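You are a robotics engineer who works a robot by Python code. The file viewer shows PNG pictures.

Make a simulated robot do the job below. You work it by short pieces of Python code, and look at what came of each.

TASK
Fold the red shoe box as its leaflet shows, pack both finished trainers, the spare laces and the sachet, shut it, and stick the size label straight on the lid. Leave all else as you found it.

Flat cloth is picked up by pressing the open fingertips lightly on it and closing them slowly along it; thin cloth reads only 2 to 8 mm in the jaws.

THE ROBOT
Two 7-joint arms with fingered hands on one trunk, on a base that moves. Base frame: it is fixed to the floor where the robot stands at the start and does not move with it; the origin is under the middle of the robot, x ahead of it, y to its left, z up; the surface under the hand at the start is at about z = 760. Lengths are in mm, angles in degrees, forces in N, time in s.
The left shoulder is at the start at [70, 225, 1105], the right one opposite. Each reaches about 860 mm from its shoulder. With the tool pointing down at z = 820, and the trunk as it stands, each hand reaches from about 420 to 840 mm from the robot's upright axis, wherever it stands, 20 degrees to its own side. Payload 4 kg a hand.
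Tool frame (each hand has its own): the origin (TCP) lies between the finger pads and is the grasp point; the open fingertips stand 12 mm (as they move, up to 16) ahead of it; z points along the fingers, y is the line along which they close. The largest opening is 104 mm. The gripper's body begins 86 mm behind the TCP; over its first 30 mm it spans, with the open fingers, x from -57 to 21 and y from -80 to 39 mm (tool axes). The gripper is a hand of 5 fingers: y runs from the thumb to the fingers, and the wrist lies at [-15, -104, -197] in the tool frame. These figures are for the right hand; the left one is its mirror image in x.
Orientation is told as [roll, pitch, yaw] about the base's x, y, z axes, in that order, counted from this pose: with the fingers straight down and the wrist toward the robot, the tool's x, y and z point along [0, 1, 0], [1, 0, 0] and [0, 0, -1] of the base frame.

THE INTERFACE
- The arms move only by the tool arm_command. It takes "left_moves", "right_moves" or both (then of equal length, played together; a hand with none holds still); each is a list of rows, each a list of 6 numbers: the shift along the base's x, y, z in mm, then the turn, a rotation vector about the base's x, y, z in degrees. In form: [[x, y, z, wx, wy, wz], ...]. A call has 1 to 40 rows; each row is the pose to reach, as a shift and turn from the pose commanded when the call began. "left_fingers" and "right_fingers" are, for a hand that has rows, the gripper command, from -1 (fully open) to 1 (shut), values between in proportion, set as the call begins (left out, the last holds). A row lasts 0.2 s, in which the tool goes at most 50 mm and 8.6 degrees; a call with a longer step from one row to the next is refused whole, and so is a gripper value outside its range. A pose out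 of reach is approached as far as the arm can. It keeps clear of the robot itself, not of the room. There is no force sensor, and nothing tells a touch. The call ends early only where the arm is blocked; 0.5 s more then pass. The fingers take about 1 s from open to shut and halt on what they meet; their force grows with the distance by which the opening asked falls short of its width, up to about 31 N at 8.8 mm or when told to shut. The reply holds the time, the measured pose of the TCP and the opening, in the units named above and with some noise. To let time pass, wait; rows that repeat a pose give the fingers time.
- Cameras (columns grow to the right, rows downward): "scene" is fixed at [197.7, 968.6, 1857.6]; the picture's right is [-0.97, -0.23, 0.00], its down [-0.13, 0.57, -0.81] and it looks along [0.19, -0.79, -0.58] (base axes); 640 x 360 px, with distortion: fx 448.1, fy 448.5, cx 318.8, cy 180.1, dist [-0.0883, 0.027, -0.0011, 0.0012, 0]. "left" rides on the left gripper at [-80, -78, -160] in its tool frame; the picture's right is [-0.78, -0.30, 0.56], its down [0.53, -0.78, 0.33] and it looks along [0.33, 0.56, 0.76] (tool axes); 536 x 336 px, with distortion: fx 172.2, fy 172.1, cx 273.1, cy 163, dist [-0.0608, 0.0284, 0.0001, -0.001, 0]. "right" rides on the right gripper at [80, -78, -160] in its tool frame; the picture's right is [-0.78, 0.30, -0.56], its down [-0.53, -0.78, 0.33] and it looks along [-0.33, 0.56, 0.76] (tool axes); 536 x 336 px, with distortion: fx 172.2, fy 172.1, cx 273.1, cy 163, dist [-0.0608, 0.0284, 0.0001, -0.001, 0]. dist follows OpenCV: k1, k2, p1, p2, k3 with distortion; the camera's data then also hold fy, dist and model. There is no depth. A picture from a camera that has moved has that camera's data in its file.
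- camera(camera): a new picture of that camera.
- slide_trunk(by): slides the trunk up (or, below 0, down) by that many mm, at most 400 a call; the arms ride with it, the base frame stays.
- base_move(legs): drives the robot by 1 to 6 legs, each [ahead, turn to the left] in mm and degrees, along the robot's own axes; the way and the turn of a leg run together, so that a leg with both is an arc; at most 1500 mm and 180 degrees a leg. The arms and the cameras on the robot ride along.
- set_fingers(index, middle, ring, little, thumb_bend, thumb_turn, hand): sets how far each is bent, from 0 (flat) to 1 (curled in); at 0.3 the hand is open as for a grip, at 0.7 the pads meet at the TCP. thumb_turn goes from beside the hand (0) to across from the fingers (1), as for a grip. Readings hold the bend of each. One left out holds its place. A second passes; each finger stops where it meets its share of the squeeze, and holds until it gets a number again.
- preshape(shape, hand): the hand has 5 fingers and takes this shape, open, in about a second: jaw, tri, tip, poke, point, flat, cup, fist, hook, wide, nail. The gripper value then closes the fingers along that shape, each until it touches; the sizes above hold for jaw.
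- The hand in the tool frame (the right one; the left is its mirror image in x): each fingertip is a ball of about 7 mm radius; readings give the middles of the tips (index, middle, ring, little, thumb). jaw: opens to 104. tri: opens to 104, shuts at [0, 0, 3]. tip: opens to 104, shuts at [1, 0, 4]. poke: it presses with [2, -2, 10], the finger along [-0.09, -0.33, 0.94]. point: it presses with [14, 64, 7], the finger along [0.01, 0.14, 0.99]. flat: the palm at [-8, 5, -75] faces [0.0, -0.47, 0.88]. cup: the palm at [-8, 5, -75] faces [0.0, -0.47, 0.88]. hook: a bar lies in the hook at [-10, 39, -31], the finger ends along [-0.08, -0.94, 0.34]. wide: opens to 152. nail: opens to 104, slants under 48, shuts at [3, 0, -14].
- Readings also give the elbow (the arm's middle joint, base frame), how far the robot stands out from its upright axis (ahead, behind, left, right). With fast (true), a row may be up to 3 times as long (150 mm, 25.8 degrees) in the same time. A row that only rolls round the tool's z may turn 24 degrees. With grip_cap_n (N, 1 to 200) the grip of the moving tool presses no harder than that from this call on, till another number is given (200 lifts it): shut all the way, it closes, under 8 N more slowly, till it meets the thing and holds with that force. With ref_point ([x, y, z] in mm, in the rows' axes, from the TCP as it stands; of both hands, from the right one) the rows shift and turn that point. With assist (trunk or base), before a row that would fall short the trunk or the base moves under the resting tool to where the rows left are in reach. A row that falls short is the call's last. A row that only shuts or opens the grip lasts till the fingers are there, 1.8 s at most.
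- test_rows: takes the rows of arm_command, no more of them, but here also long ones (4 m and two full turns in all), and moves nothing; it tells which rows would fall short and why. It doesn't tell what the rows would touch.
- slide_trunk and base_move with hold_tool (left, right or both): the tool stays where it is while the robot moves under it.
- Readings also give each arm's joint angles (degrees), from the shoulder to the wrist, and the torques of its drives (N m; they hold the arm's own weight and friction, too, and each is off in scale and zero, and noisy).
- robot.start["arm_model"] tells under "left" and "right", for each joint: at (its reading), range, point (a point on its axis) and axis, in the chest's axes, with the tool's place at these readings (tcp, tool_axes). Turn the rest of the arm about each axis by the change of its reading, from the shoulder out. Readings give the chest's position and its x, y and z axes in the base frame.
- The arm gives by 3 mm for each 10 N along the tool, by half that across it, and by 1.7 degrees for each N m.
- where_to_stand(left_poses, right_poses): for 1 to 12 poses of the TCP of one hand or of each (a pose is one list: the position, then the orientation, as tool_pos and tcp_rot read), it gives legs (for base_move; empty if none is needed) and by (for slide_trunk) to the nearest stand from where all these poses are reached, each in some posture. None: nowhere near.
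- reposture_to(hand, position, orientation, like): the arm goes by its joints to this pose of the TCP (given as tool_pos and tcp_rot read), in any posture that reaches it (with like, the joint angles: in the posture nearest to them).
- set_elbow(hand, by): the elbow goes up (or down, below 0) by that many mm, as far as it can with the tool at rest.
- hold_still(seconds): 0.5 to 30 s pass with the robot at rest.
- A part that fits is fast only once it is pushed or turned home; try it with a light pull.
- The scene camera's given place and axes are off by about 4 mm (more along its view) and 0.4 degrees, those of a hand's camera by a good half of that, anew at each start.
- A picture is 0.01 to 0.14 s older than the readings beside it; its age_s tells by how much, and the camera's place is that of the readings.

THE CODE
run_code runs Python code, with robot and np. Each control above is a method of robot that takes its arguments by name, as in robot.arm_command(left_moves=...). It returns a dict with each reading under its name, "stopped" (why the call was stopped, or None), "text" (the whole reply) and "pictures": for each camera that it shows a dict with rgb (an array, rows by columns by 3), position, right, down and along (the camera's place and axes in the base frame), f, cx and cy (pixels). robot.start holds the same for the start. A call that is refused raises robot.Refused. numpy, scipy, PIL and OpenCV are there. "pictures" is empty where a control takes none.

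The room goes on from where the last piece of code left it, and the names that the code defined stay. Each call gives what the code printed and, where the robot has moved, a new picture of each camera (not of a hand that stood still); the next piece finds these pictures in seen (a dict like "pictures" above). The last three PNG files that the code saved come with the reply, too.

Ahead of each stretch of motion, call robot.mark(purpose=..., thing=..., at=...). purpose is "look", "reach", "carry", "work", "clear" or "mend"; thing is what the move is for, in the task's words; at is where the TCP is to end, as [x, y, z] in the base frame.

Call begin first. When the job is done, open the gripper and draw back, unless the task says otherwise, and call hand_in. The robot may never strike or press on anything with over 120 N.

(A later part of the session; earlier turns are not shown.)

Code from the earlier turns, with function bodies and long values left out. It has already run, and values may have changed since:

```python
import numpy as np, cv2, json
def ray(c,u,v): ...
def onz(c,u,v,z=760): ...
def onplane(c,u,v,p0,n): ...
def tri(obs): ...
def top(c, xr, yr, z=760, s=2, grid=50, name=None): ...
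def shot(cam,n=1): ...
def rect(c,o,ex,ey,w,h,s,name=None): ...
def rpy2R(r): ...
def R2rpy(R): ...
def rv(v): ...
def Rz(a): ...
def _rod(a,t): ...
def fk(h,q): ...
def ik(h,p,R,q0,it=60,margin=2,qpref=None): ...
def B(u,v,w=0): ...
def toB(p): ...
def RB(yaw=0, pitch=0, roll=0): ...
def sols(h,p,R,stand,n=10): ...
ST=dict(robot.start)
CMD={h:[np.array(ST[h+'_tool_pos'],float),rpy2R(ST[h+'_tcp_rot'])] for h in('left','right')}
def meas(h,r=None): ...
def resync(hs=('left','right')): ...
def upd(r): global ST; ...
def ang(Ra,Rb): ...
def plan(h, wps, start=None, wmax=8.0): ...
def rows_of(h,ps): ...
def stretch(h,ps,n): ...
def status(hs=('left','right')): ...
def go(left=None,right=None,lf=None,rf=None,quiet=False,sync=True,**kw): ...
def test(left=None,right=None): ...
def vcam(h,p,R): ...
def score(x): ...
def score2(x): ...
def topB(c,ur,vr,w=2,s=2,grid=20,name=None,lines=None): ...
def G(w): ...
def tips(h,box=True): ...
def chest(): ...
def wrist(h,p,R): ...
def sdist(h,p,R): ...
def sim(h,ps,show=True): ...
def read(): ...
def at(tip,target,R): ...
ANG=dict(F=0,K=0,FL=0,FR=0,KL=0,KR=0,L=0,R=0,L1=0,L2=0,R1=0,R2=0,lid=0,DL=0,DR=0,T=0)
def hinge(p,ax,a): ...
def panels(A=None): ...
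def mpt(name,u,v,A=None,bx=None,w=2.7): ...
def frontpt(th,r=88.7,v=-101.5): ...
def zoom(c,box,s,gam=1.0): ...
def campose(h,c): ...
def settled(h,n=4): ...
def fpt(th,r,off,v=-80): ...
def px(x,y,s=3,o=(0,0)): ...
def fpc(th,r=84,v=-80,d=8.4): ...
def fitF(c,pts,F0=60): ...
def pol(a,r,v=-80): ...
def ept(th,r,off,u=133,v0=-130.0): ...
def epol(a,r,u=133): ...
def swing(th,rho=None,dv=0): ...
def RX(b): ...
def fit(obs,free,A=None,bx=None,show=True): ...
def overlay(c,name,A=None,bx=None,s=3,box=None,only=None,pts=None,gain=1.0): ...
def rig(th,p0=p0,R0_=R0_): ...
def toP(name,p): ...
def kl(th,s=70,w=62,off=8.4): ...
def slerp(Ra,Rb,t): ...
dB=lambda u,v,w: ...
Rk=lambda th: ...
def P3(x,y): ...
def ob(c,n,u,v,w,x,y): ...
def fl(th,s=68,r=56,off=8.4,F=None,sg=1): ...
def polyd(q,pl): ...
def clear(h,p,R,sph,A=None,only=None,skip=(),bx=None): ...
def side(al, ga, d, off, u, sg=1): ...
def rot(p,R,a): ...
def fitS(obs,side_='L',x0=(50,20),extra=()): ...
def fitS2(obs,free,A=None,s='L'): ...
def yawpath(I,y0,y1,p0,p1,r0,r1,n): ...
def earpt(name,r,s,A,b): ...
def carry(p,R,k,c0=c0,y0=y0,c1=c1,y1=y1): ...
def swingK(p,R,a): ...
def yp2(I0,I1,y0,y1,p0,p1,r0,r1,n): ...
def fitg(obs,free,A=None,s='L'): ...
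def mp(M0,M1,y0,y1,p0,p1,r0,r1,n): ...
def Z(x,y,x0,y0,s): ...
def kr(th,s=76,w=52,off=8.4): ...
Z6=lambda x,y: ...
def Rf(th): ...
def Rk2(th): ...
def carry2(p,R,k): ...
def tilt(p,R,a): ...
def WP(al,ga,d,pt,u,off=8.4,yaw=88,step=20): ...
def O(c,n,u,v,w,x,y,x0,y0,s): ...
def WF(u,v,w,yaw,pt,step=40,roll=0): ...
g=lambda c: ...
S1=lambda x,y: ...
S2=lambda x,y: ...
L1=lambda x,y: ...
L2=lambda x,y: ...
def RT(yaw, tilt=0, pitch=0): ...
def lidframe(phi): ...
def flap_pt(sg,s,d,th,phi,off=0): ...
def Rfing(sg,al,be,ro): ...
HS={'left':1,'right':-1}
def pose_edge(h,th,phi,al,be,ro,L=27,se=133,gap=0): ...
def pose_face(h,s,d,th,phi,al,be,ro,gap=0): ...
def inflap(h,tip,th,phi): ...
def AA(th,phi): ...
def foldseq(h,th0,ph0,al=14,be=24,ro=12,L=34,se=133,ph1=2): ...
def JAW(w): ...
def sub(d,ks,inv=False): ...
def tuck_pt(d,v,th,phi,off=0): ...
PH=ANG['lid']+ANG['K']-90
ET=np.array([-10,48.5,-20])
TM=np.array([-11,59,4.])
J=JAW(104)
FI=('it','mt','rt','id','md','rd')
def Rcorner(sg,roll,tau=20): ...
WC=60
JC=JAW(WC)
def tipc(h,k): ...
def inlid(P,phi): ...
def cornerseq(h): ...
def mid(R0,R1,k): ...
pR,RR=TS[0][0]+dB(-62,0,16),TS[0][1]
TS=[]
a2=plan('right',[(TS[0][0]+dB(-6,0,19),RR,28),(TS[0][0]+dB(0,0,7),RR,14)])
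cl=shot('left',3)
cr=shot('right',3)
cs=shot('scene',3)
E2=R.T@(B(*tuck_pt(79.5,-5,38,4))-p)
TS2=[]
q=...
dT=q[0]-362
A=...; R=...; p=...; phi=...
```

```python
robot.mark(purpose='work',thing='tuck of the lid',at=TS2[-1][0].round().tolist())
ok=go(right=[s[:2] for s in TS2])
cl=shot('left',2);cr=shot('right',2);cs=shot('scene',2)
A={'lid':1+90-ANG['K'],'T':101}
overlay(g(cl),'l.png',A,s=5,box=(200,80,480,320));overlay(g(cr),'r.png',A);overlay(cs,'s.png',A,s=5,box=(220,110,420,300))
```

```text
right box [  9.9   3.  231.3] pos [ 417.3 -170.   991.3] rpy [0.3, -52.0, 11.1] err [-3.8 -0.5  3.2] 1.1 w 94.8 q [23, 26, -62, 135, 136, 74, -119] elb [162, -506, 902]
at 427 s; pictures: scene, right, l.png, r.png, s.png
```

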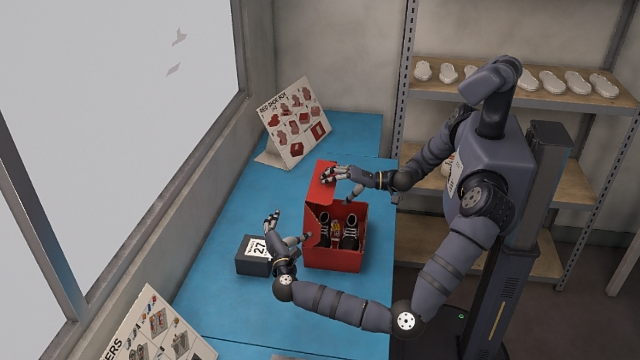

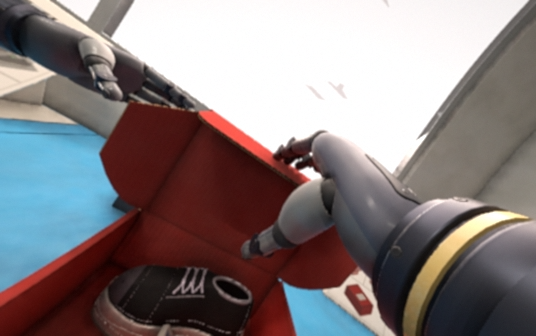

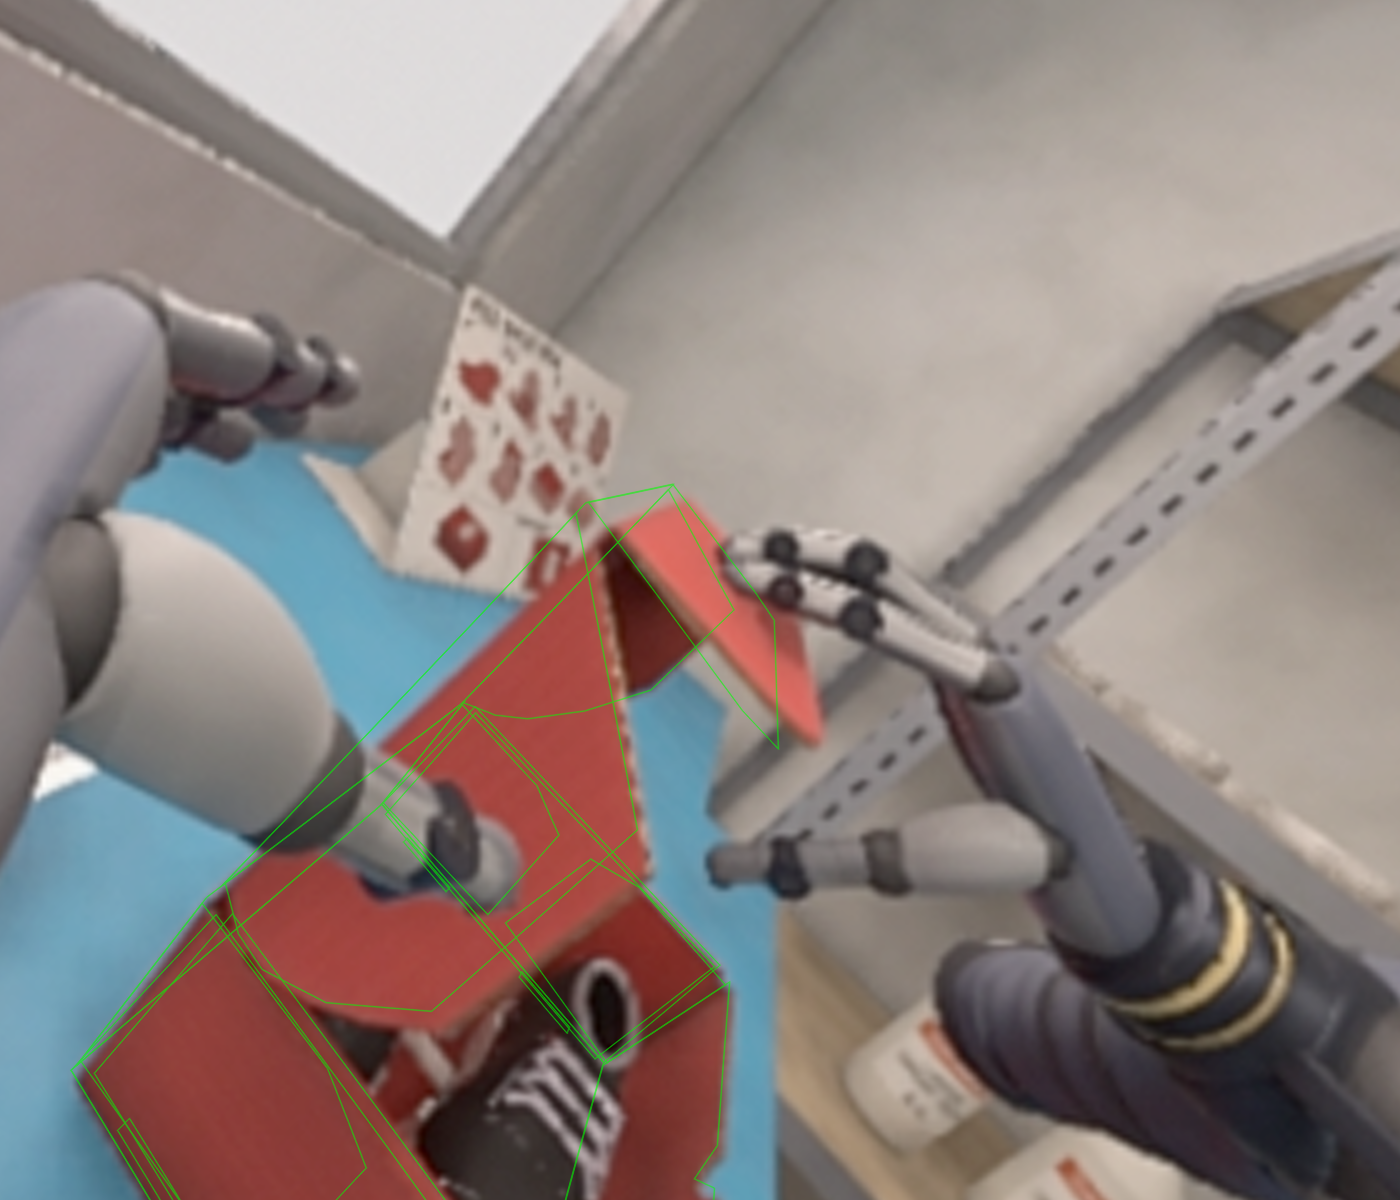

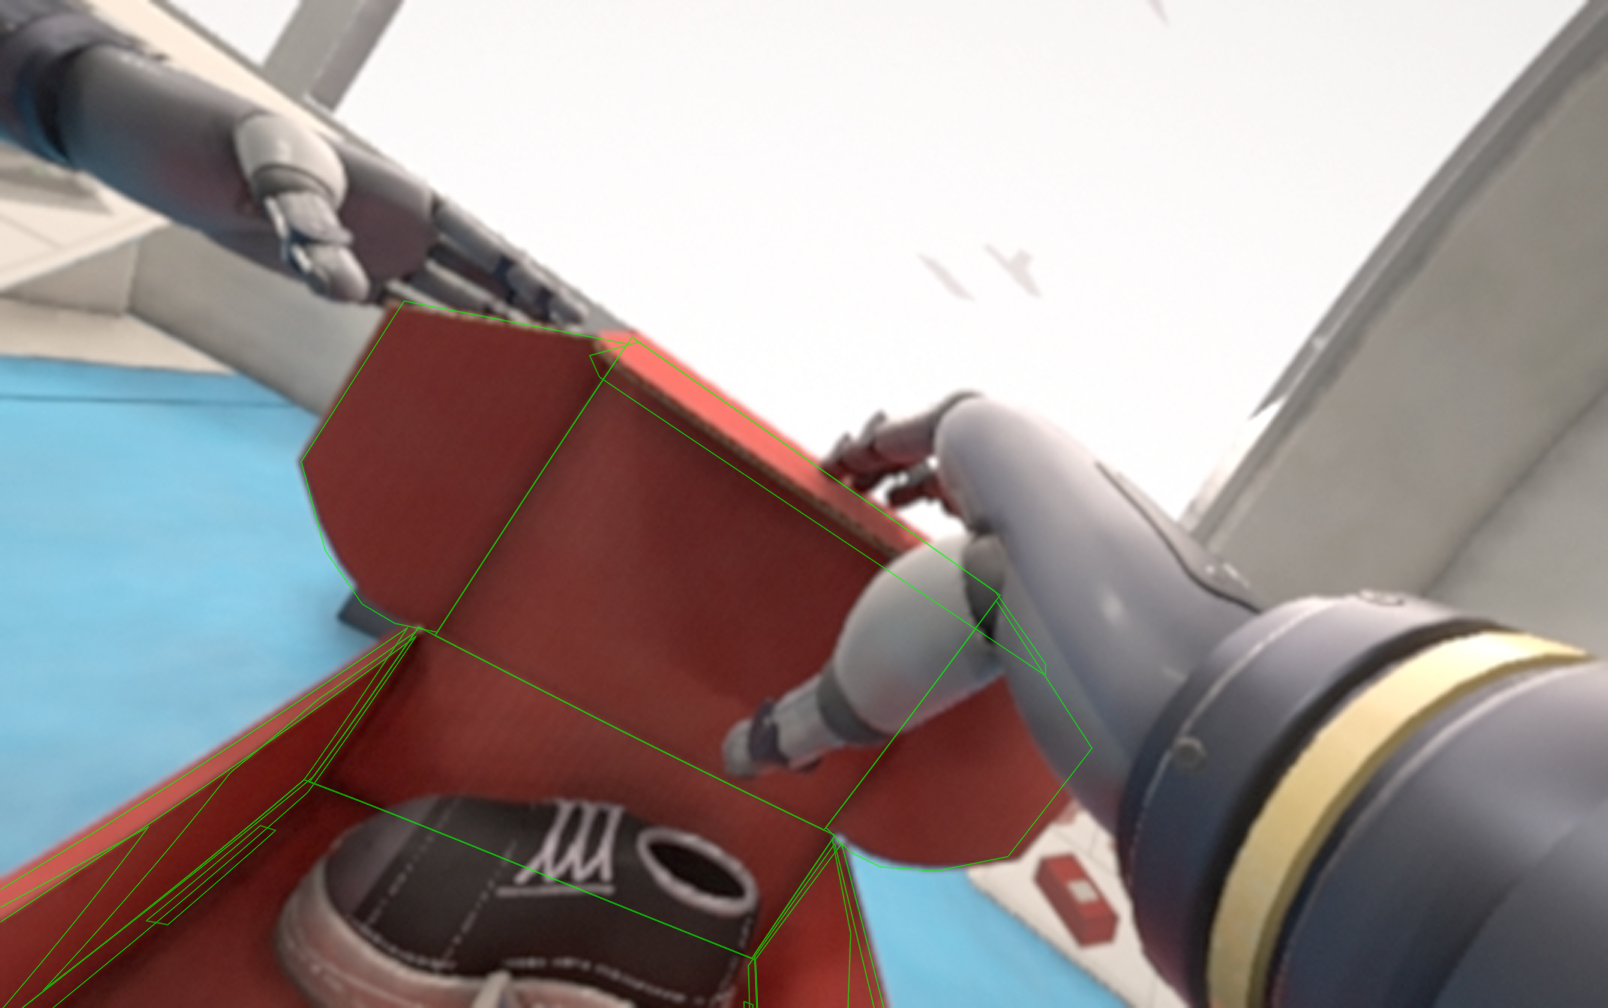

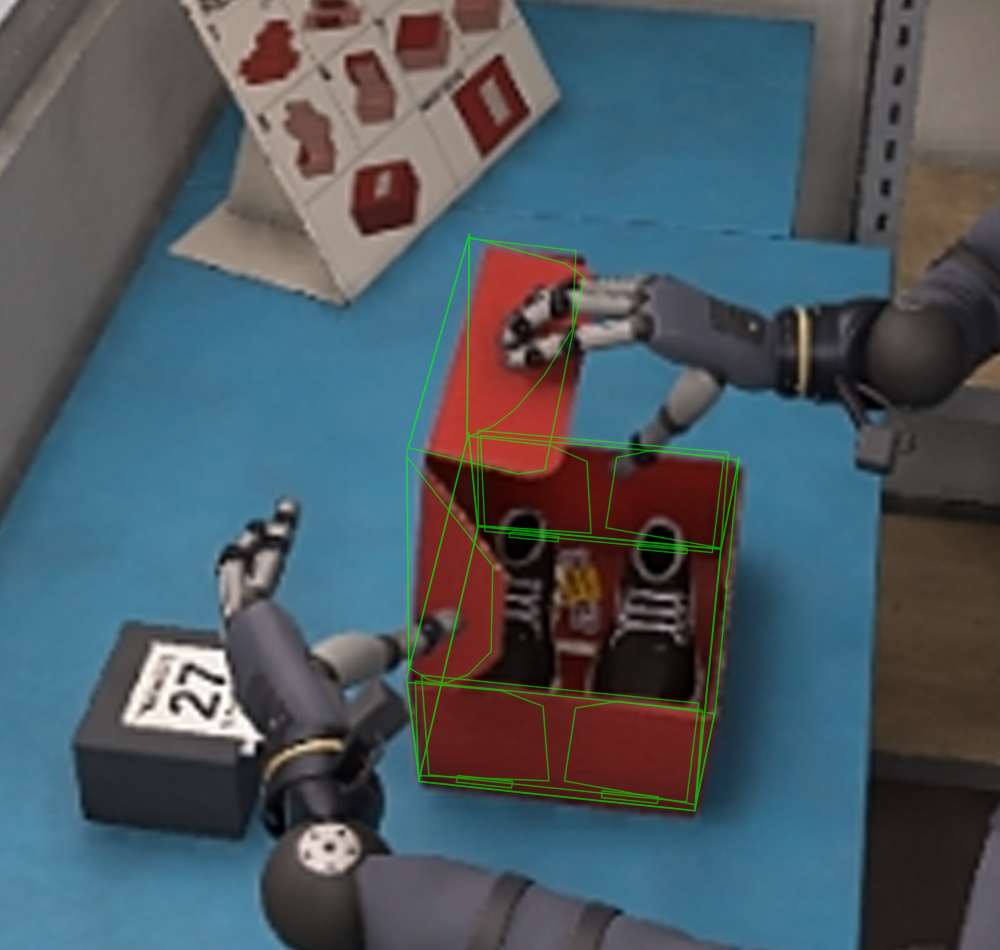

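```python
ANG.update(lid=0+90-ANG['K'],T=46);PH=0
CS={h:cornerseq(h) for h in HS}
R0=CMD['right'][1];pR,RR=CS['right'][0][0]+dB(0,-26,0),CS['right'][0][1]
ar=plan('right',[(B(8,0,258),R0,18),(B(-22,-50,280),mid(R0,RR,.15),40),(B(-20,-170,262),mid(R0,RR,.5),45),(B(35,-235,245),mid(R0,RR,.8),40),(pR,RR,32)])
pL,RL=CS['left'][0][0]+dB(0,24,0),CS['left'][0][1]
al=plan('left',[(pL,RL,10)])
print(len(ar),[clear('right',p,R,JC)[:3:2] for p,R in ar],[round(sdist('right',p,R)) for p,R in ar])
print([clear('left',p,R,JC) for p,R in al])
test(left=al,right=ar);sim('right',ar);
```

```text
left index in lid [165.7  93.9   6.7]
right index in lid [165.7 -93.9   6.7]
16 [(30, 'T'), (21, 'T'), (24, 'T'), (30, 'T'), (29, 'T'), (31, 'T'), (36, 'T'), (26, 'DR'), (25, 'DR'), (26, 'DR'), (34, 'DR'), (46, 'DR'), (62, 'DR'), (50, 'DR'), (31, 'DR'), (22, 'DR')] [277, 267, 231, 203, 206, 221, 244, 274, 308, 352, 396, 439, 483, 506, 530, 555]
[(26, 'tt', 'DL'), (18, 'tt', 'DL')]
right hand would fall short: row 3, 4, 5, 6, 7, 8, 9, 10, 11, 12 (row 3: joint 4 at its end (1 is at the shoulder); short by 8.0 mm and 2.0 degrees; another posture of the arm reaches the last pose; with assist the robot looks for a place from which the rows are in reach)
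left fingertips at the last pose, as now bent (base frame): [[538.0, -5.0, 1024.0], [546.0, -6.0, 1009.0], [554.0, -2.0, 994.0], [561.0, 18.0, 982.0], [435.0, 28.0, 979.0]]
right fingertips at the last pose, as now bent (base frame): [[551.0, -313.0, 1024.0], [563.0, -311.0, 1010.0], [571.0, -314.0, 995.0], [583.0, -331.0, 983.0], [461.0, -363.0, 979.0]]
(277, 0, [24, 25, -61, 136, 139, 77, -121], [166, -502, 906])
(231, 7, [23, 32, -54, 144, 151, 74, -120], [160, -538, 920])
(206, 24, [41, 67, -64, 144, 164, 47, -82], [149, -674, 1075])
(244, 0, [44, 84, -66, 142, 160, 27, -61], [89, -710, 1150])
(308, 0, [41, 92, -65, 130, 68, 10, 43], [59, -716, 1181])
(396, 0, [40, 85, -62, 111, 10, 28, 109], [84, -711, 1153])
(483, 0, [45, 75, -64, 90, 1, 51, 126], [126, -694, 1114])
(530, 0, [51, 60, -66, 76, -3, 60, 136], [187, -654, 1075])
(555, 0, [53, 53, -67, 67, -3, 66, 139], [218, -626, 1060])
at 429 s; pictures: scene
```

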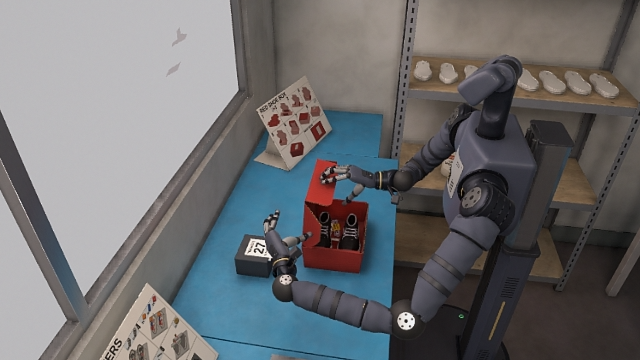

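```python
Ra=RB(12,68,0)
J8=JAW(85)
W=[(B(20,2,268),RB(8,59,0),22),(B(24,-18,300),Ra,25),(B(22,-110,300),mid(Ra,RR,.3),40),(B(40,-195,280),mid(Ra,RR,.65),40),(B(80,-212,252),mid(Ra,RR,.9),35),(pR,RR,25)]
ar=plan('right',W)
print(len(ar),[clear('right',p,R,JC) for p,R in ar],[clear('right',p,R,J8)[0] for p,R in ar],[round(sdist('right',p,R)) for p,R in ar])
test(left=al,right=ar);o=sim('right',ar,False)
for a in o: print(a)
```

```text
19 [(24, 'rd', 'T'), (9, 'rd', 'T'), (-4, 'rt', 'T'), (-4, 'it', 'T'), (-4, 'it', 'T'), (-4, 'it', 'T'), (-4, 'it', 'T'), (-4, 'it', 'T'), (-3, 'it', 'T'), (10, 'it', 'T'), (25, 'tt', 'DR'), (25, 'tt', 'DR'), (34, 'tt', 'DR'), (33, 'tt', 'DR'), (36, 'tt', 'DR'), (41, 'tt', 'DR'), (49, 'tt', 'DR'), (35, 'tt', 'DR'), (22, 'tt', 'DR')] [14, -3, -5, 8, 8, 8, 8, 8, 9, 16, 28, 29, 38, 37, 39, 44, 50, 34, 20] [284, 281, 277, 274, 260, 255, 259, 272, 295, 322, 351, 382, 414, 444, 474, 504, 533, 544, 555]
every row is in reach
left fingertips at the last pose, as now bent (base frame): [[538.0, -5.0, 1024.0], [546.0, -6.0, 1009.0], [554.0, -2.0, 994.0], [561.0, 18.0, 982.0], [435.0, 28.0, 979.0]]
right fingertips at the last pose, as now bent (base frame): [[550.0, -314.0, 1023.0], [563.0, -311.0, 1010.0], [571.0, -314.0, 995.0], [583.0, -331.0, 983.0], [461.0, -363.0, 979.0]]
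(284, 0, [24, 27, -61, 135, 135, 72, -118], [164, -510, 908])
(281, 0, [25, 28, -61, 135, 134, 70, -117], [169, -515, 913])
(277, 0, [25, 32, -60, 136, 131, 65, -113], [166, -535, 922])
(274, 0, [25, 35, -58, 137, 128, 60, -108], [163, -555, 932])
(260, 0, [24, 44, -54, 139, 137, 54, -101], [153, -596, 959])
(255, 0, [24, 53, -49, 140, 145, 47, -92], [138, -634, 994])
(259, 0, [22, 62, -43, 140, 150, 37, -81], [120, -665, 1030])
(272, 0, [17, 69, -36, 137, 150, 26, -69], [100, -687, 1063])
(295, 0, [12, 72, -28, 132, 148, 15, -58], [87, -694, 1075])
(322, 0, [6, 71, -20, 127, 147, 2, -51], [77, -694, 1071])
(351, 0, [4, 69, -14, 121, 149, -10, -47], [73, -692, 1062])
(382, 0, [5, 68, -13, 114, 152, -21, -45], [77, -688, 1055])
(414, 0, [9, 67, -15, 107, 154, -32, -42], [86, -685, 1051])
(444, 0, [16, 64, -20, 100, 154, -39, -39], [105, -676, 1041])
(474, 0, [22, 61, -25, 92, 154, -47, -36], [125, -664, 1032])
(504, 0, [28, 57, -28, 84, 153, -56, -33], [147, -650, 1024])
(533, 0, [33, 53, -32, 75, 153, -64, -31], [170, -634, 1017])
(544, 0, [36, 49, -34, 71, 153, -66, -29], [187, -618, 1010])
(555, 0, [39, 45, -36, 67, 153, -69, -27], [202, -601, 1003])
at 432 s; pictures: scene
```

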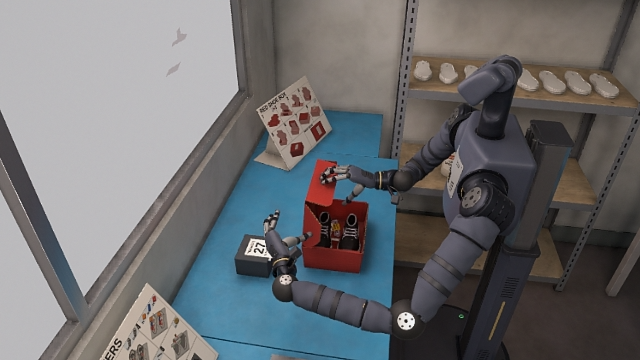

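```python
print([clear('right',p,R,JAW(104))[0] for p,R in ar])
robot.mark(purpose='reach',thing='corners of the lid',at=pR.round().tolist())
ok=go(left=al,right=ar,lf=G(WC))
cl=shot('left',3);cr=shot('right',3);cs=shot('scene',3)
print(ST['left_fingertips'])
overlay(g(cl),'l.png',s=5,box=(200,80,480,320));overlay(g(cr),'r.png',s=5,box=(60,80,340,320));overlay(cs,'s.png',s=5,box=(220,110,420,300))
```

```text
[4, -8, 4, 18, 18, 18, 17, 18, 18, 23, 32, 34, 43, 42, 43, 47, 52, 35, 20]
left box [ 98.5 178.4 238.4] pos [490.1  12.6 998.4] rpy [-82.2, -20.5, -16.4] err [ 1.1 -0.4 -1.5] 0.1 w 60.2 q [33, 38, -29, 76, 141, -60, -20] elb [140, 266, 966]
right box [  87.2 -173.3  241.5] pos [ 509.8 -338.8 1001.5] rpy [82.2, -20.5, 26.4] err [-2.7  0.3  1.6] 0.1 w 96.9 q [34, 41, -25, 68, 142, -72, -21] elb [199, -585, 981]
[[-6.0, 36.5, 3.9], [11.7, 37.9, 4.3], [27.9, 38.0, 0.0], [42.7, 40.3, -12.0], [-0.2, -38.0, 3.3]]
at 439 s; pictures: scene, right, left, l.png, r.png, s.png
```

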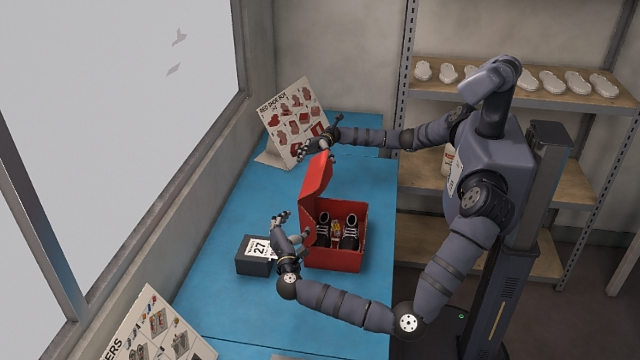

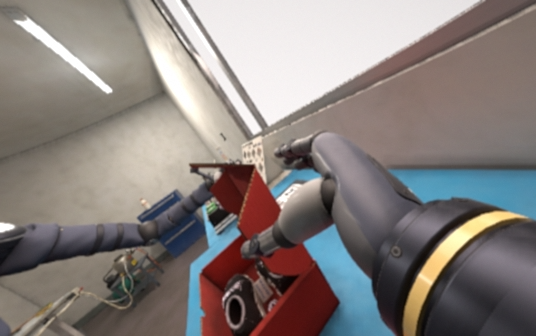

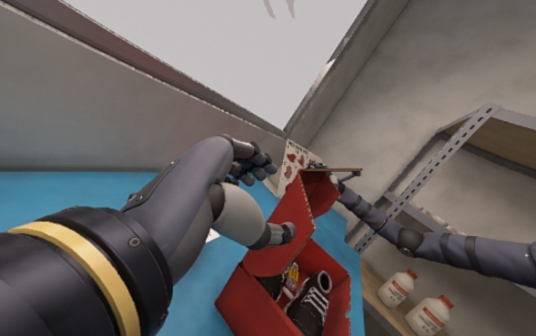

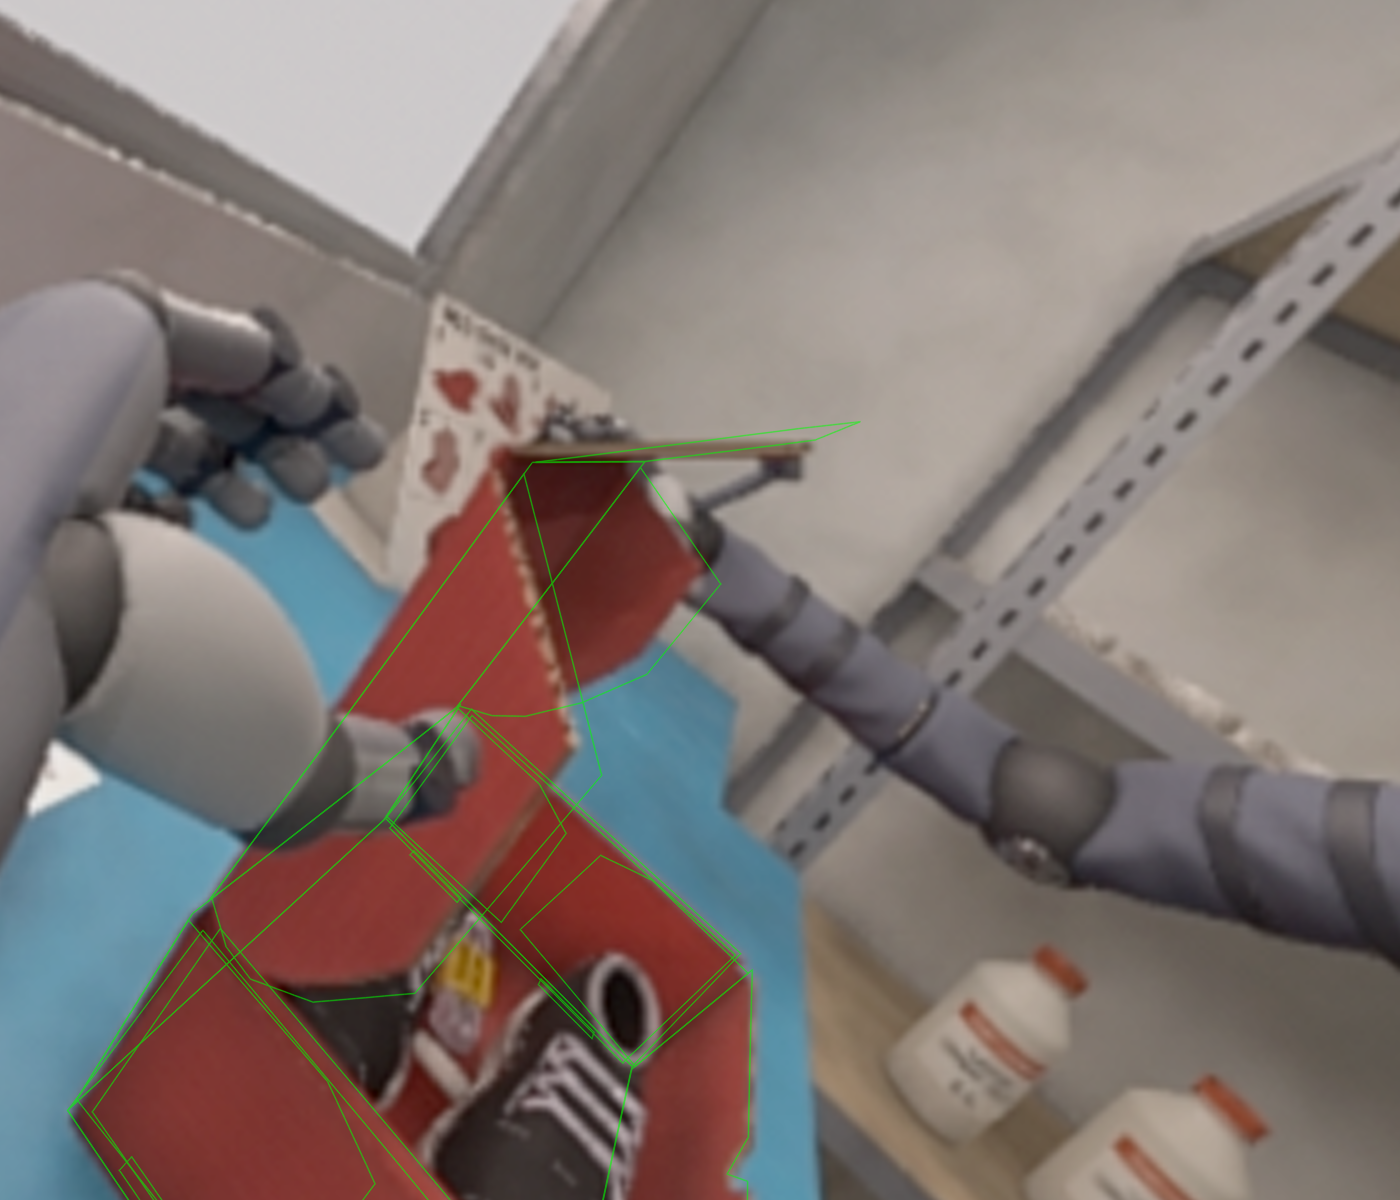

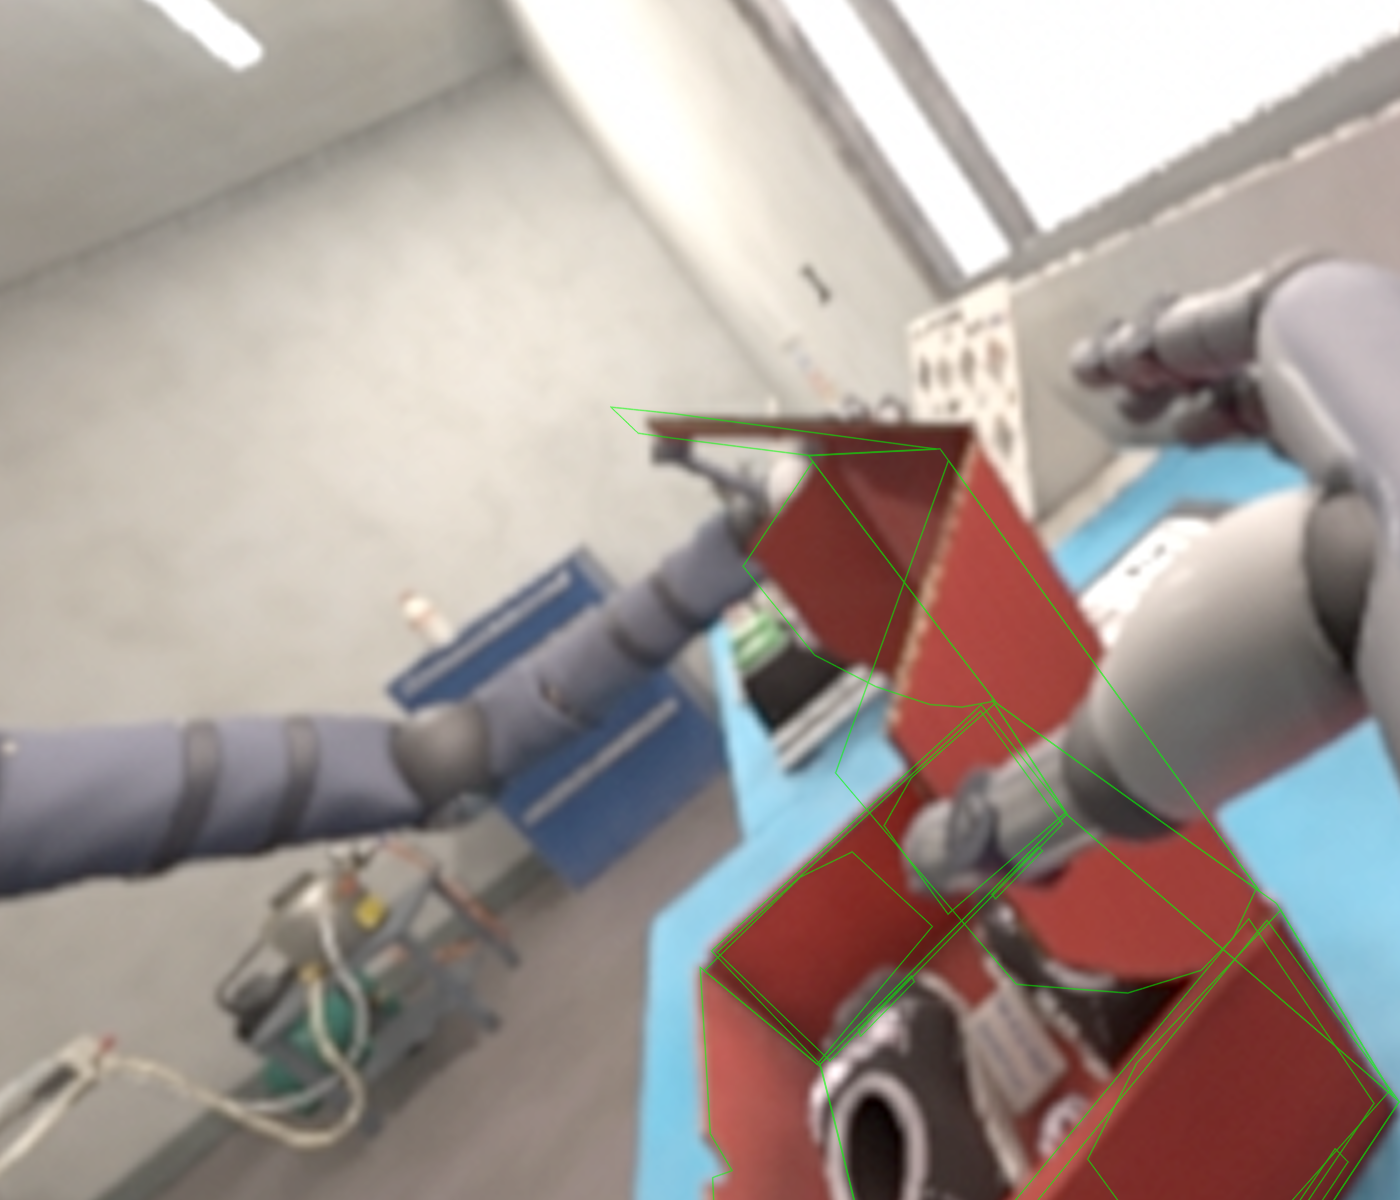

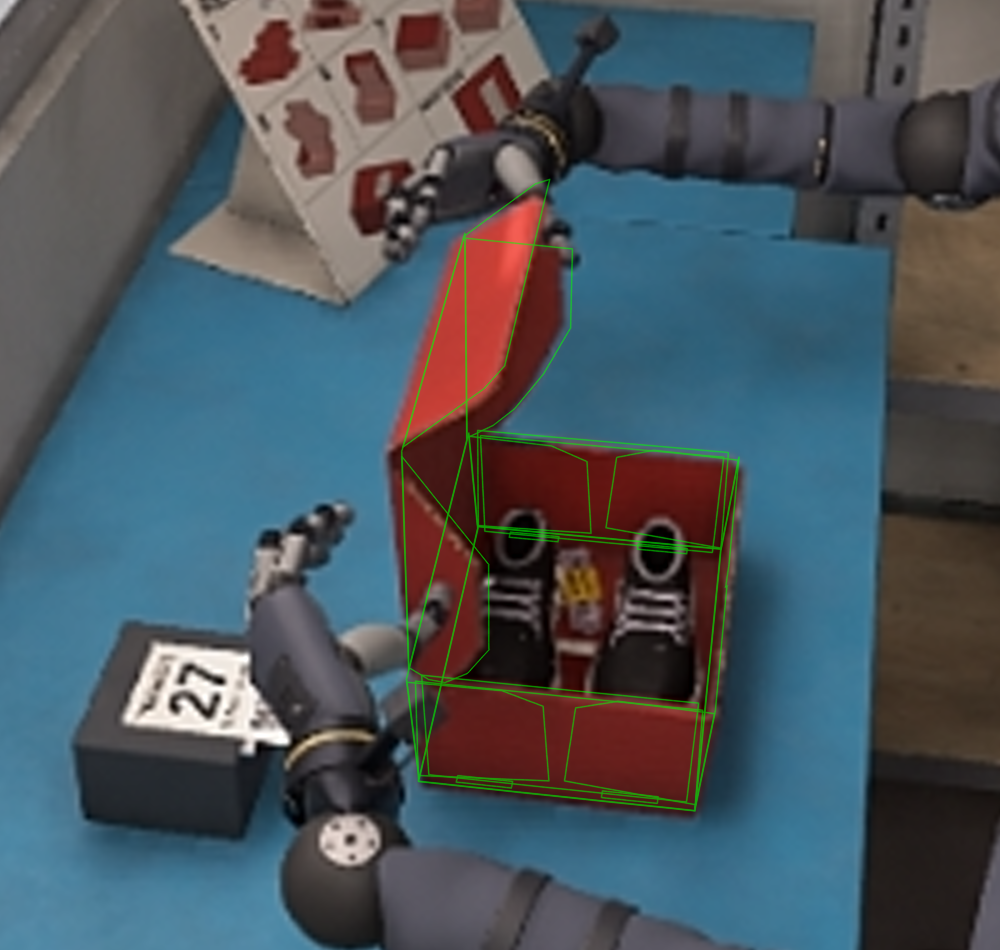

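```python
PH=-3;ANG.update(lid=PH+90-ANG['K'],T=52,DL=47,DR=55)
def cornerseq(h):
    sg=HS[h];out=[];th0=ANG['DL' if sg>0 else 'DR']
    for k,phi in[(0,PH),(.25,PH+1.5),(.5,PH+3),(.75,PH+4),(1,PH+5)]:
        th=th0+(99-th0)*k;R=Rcorner(sg,phi+22);out.append((at(tipc(h,'tt'),B(*flap_pt(sg,132,55,th,phi,8.6)),R),R,th,phi))
    s0=inlid(out[-1][0]+out[-1][1]@tipc(h,'it'),phi)
    for phi,ds,ra,th in[(9,-4,21,99),(16,-8,20,99),(24,-11,19,99),(32,-12,18,98),(40,-12,17,97),(47,-12,16,96),(53,-12,15,95),(58,-12,14,94)]:
        R=Rcorner(sg,phi+ra);A_,es,en=lidframe(phi)
        p=at(tipc(h,'it'),B(*(A_+es*(s0[0]+ds)-en*8.6+[0,s0[1],0])),R)
        for _ in range(2):
            o_=inflap(h,toB(p+R@tipc(h,'tt')),th,phi)[2];p=p+dB(0,sg*(8.6-o_),0)
        out.append((p,R,th,phi))
    return out
CS={h:cornerseq(h) for h in HS}
AP={h:[(CS[h][0][0]+dB(2*k/4,HS[h]*(3+18*k/3),0),CS[h][0][1]) for k in(3,2,1,0)] for h in HS}
robot.mark(purpose='work',thing='dust flaps and lid',at=CS['left'][7][0].round().tolist())
ok=go(left=AP['left']+[s[:2] for s in CS['left'][1:8]],right=AP['right']+[s[:2] for s in CS['right'][1:8]],rf=G(WC))
cl=shot('left',2);cr=shot('right',2);cs=shot('scene',2)
for h in HS: print(tips(h)[[0,4]])
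A=AA(*CS['left'][7][2:4]);print(A)
overlay(g(cl),'l.png',A,s=5,box=(200,80,480,320));overlay(g(cr),'r.png',A,s=5,box=(60,80,340,320));overlay(cs,'s.png',A,s=5,box=(220,110,420,300))
```

```text
left box [ 24.3 112.7 205.9] pos [422.  -59.4 965.9] rpy [-72.4, -39.9, -21.1] err [ 0.4  1.4 -2.3] 0.3 w 61.9 q [19, 32, -24, 91, 136, -55, -42] elb [86, 237, 920]
right box [  22.4 -110.1  209.4] pos [ 439.7 -281.5  969.4] rpy [72.2, -40.0, 31.3] err [-1.5  1.2  1.2] 0.3 w 43.9 q [19, 36, -18, 84, 140, -67, -43] elb [147, -570, 931]
[[ 44.4  96.7 232.8]
 [ -3.9 124.3 179.9]]
[[  38.3  -95.8  233. ]
 [   7.5 -115.4  197.3]]
{'lid': np.float64(27.956069582935072), 'DL': 99, 'DR': 99}
at 442 s; pictures: scene, right, left, l.png, r.png, s.png
```

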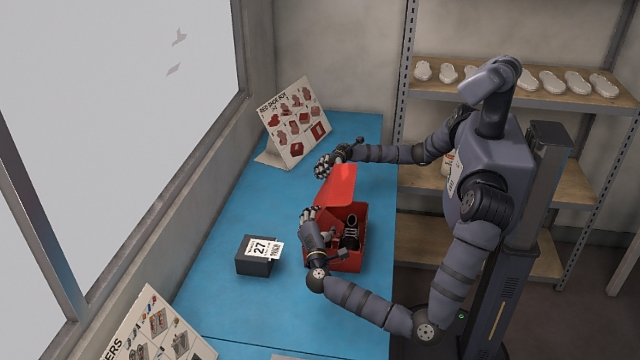

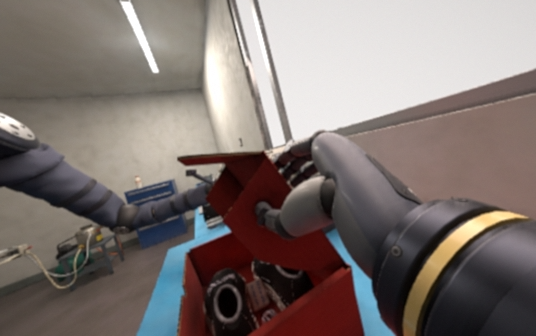

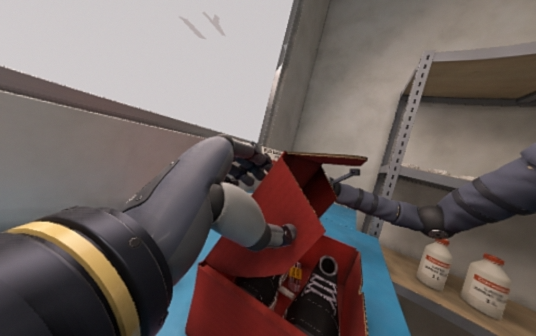

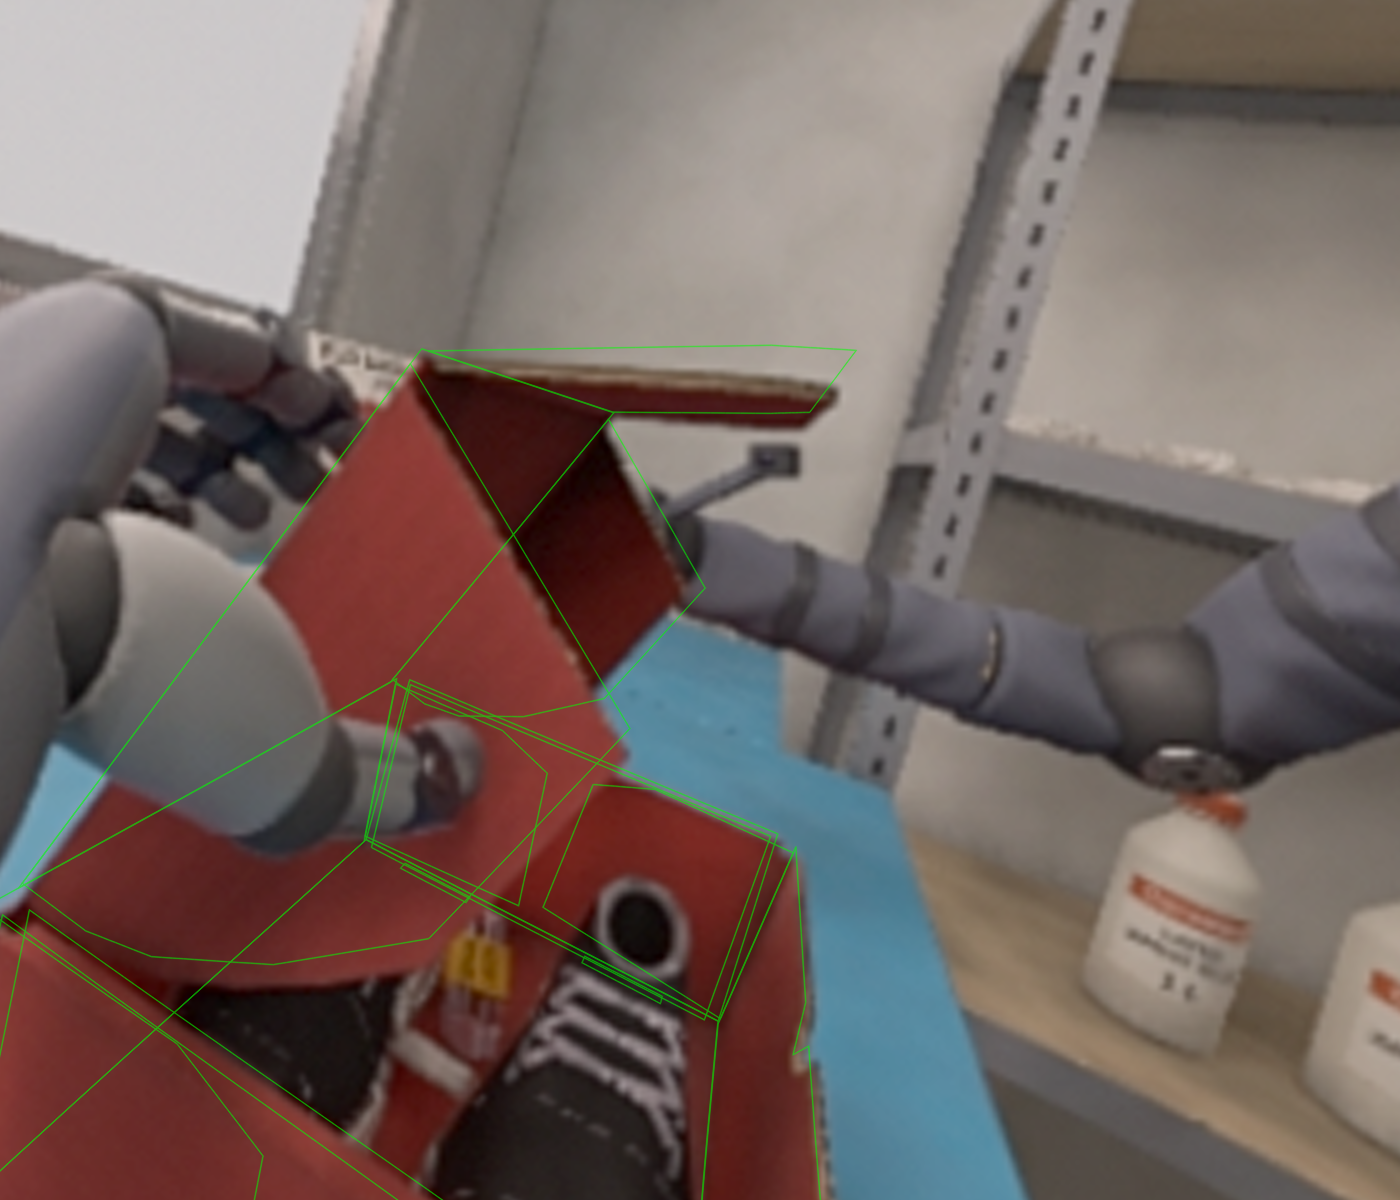

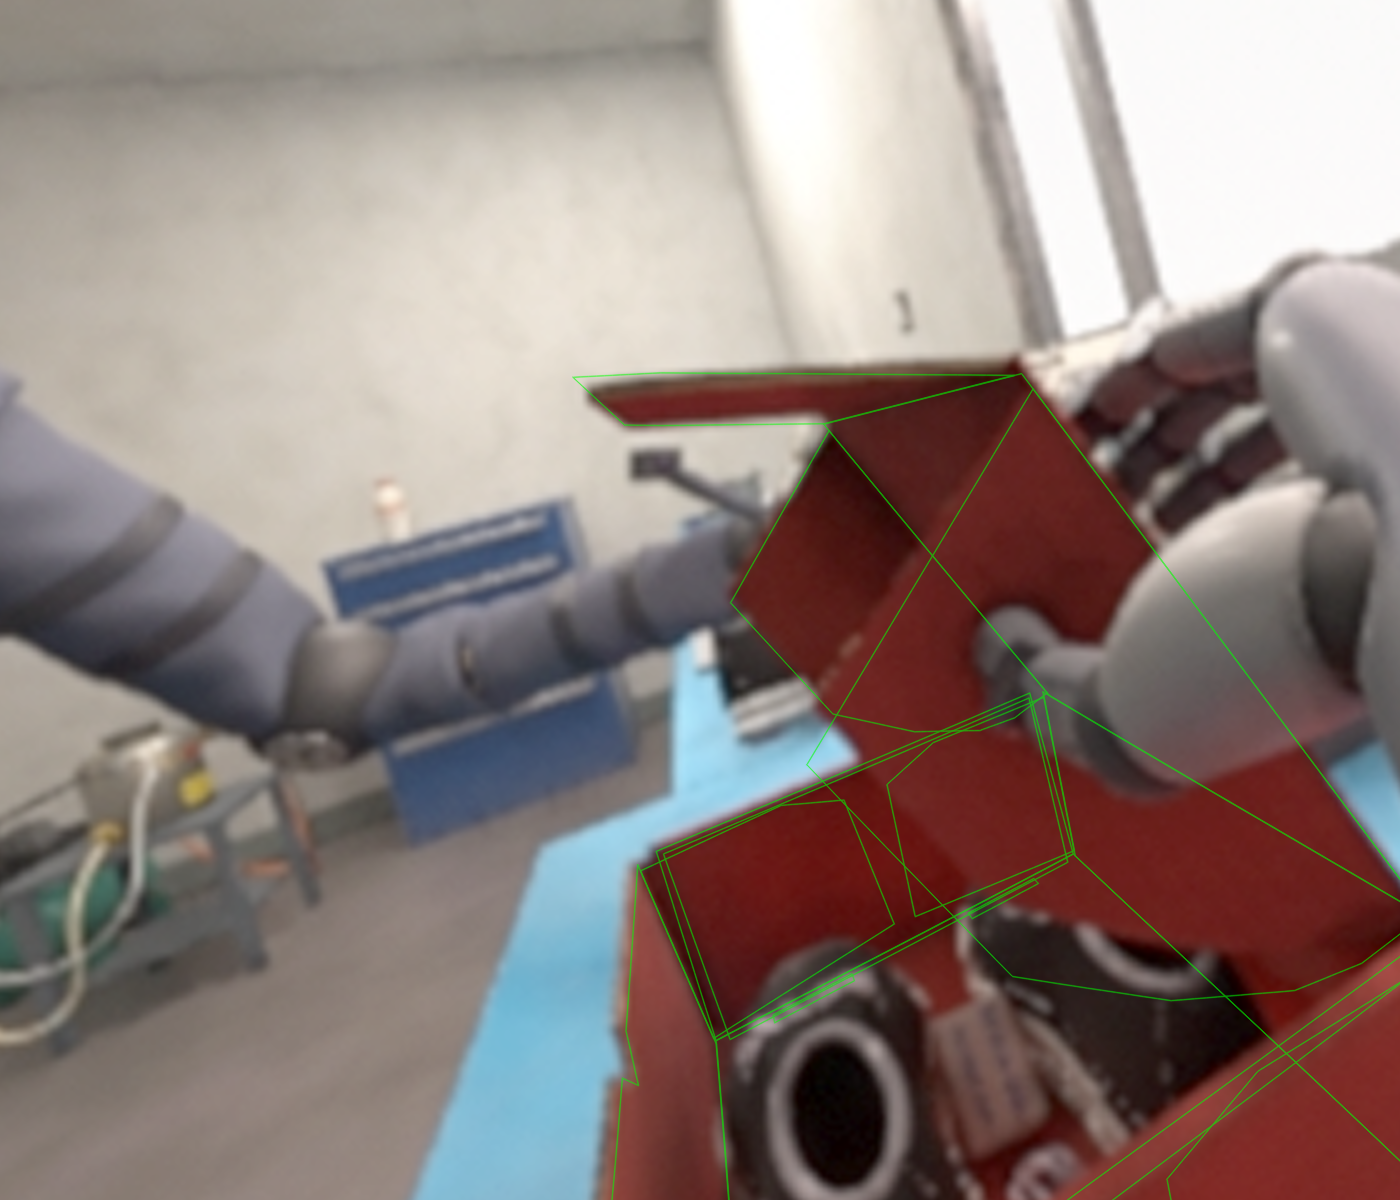

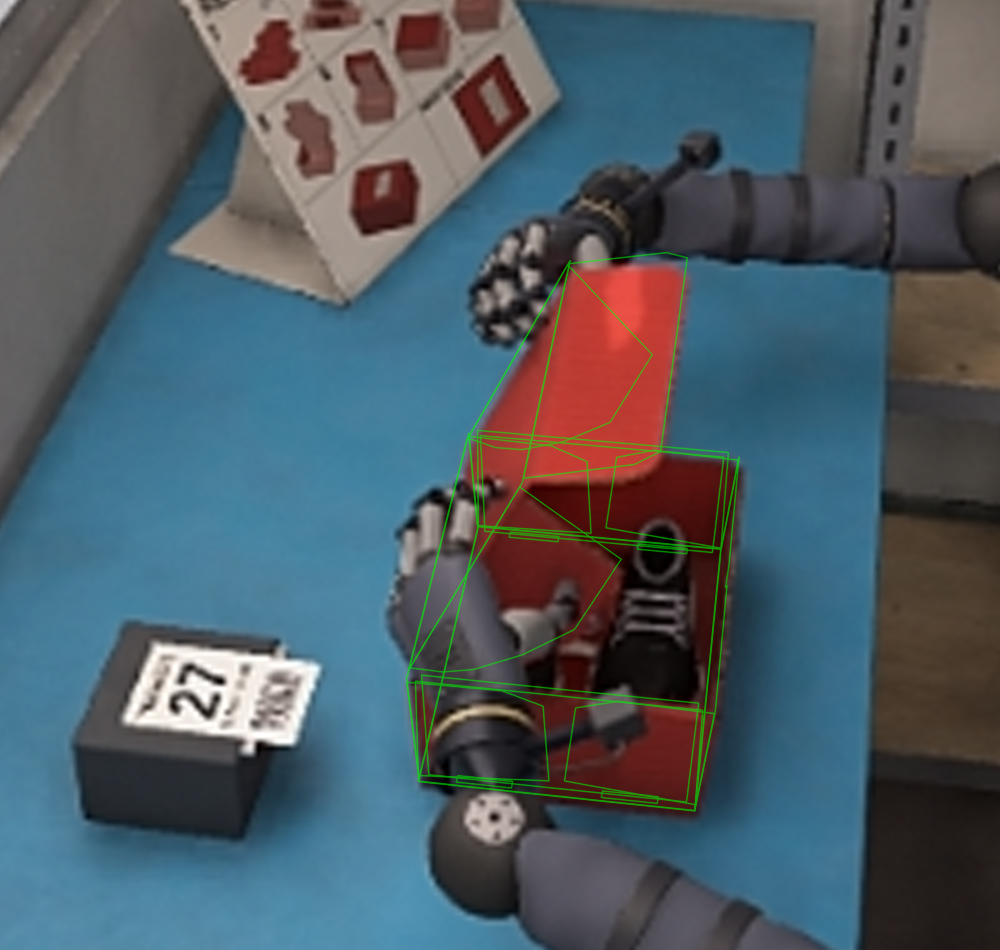

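```python
robot.mark(purpose='work',thing='lid',at=CS['left'][11][0].round().tolist())
rl=[(s[0]+dB(0,-1,1),s[1]) for s in CS['left'][8:12]]
rr=[(s[0]+dB(0,-k,0),s[1]) for s,k in zip(CS['right'][8:12],(3,5,6,6))]
ok=go(left=rl,right=rr)
cl=shot('left',2);cr=shot('right',2);cs=shot('scene',2)
for h in HS: print(tips(h).tolist())
A=AA(*CS['left'][11][2:4]);print(A)
overlay(g(cl),'l.png',A,s=5,box=(180,80,460,320));overlay(g(cr),'r.png',A,s=5,box=(80,80,360,320));overlay(cs,'s.png',A,s=5,box=(220,110,420,300))
```

```text
left box [-22.1 114.7 157.7] pos [375.6 -61.5 917.7] rpy [-49.5, -60.8, -39.2] err [ 2.4  0.7 -0.7] 0.3 w 59.3 q [10, 28, -18, 90, 136, -67, -72] elb [52, 213, 890]
right box [ -26.6 -121.8  158.8] pos [ 391.9 -297.5  918.8] rpy [49.4, -60.8, 49.3] err [-2.1 -0.8  1.4] 0.3 w 39.6 q [10, 32, -10, 83, 139, -80, -71] elb [105, -554, 907]
[[-15.4, 98.6, 190.6], [1.5, 97.8, 185.1], [17.1, 101.8, 180.5], [33.2, 112.4, 180.8], [-34.8, 124.8, 124.5]]
[[-22.6, -108.4, 184.5], [-7.9, -110.3, 174.3], [5.6, -114.5, 165.6], [22.7, -125.6, 165.5], [-37.9, -130.0, 131.0]]
{'lid': np.float64(56.95606958293507), 'DL': 95, 'DR': 95}
at 443 s; pictures: scene, right, left, l.png, r.png, s.png
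```

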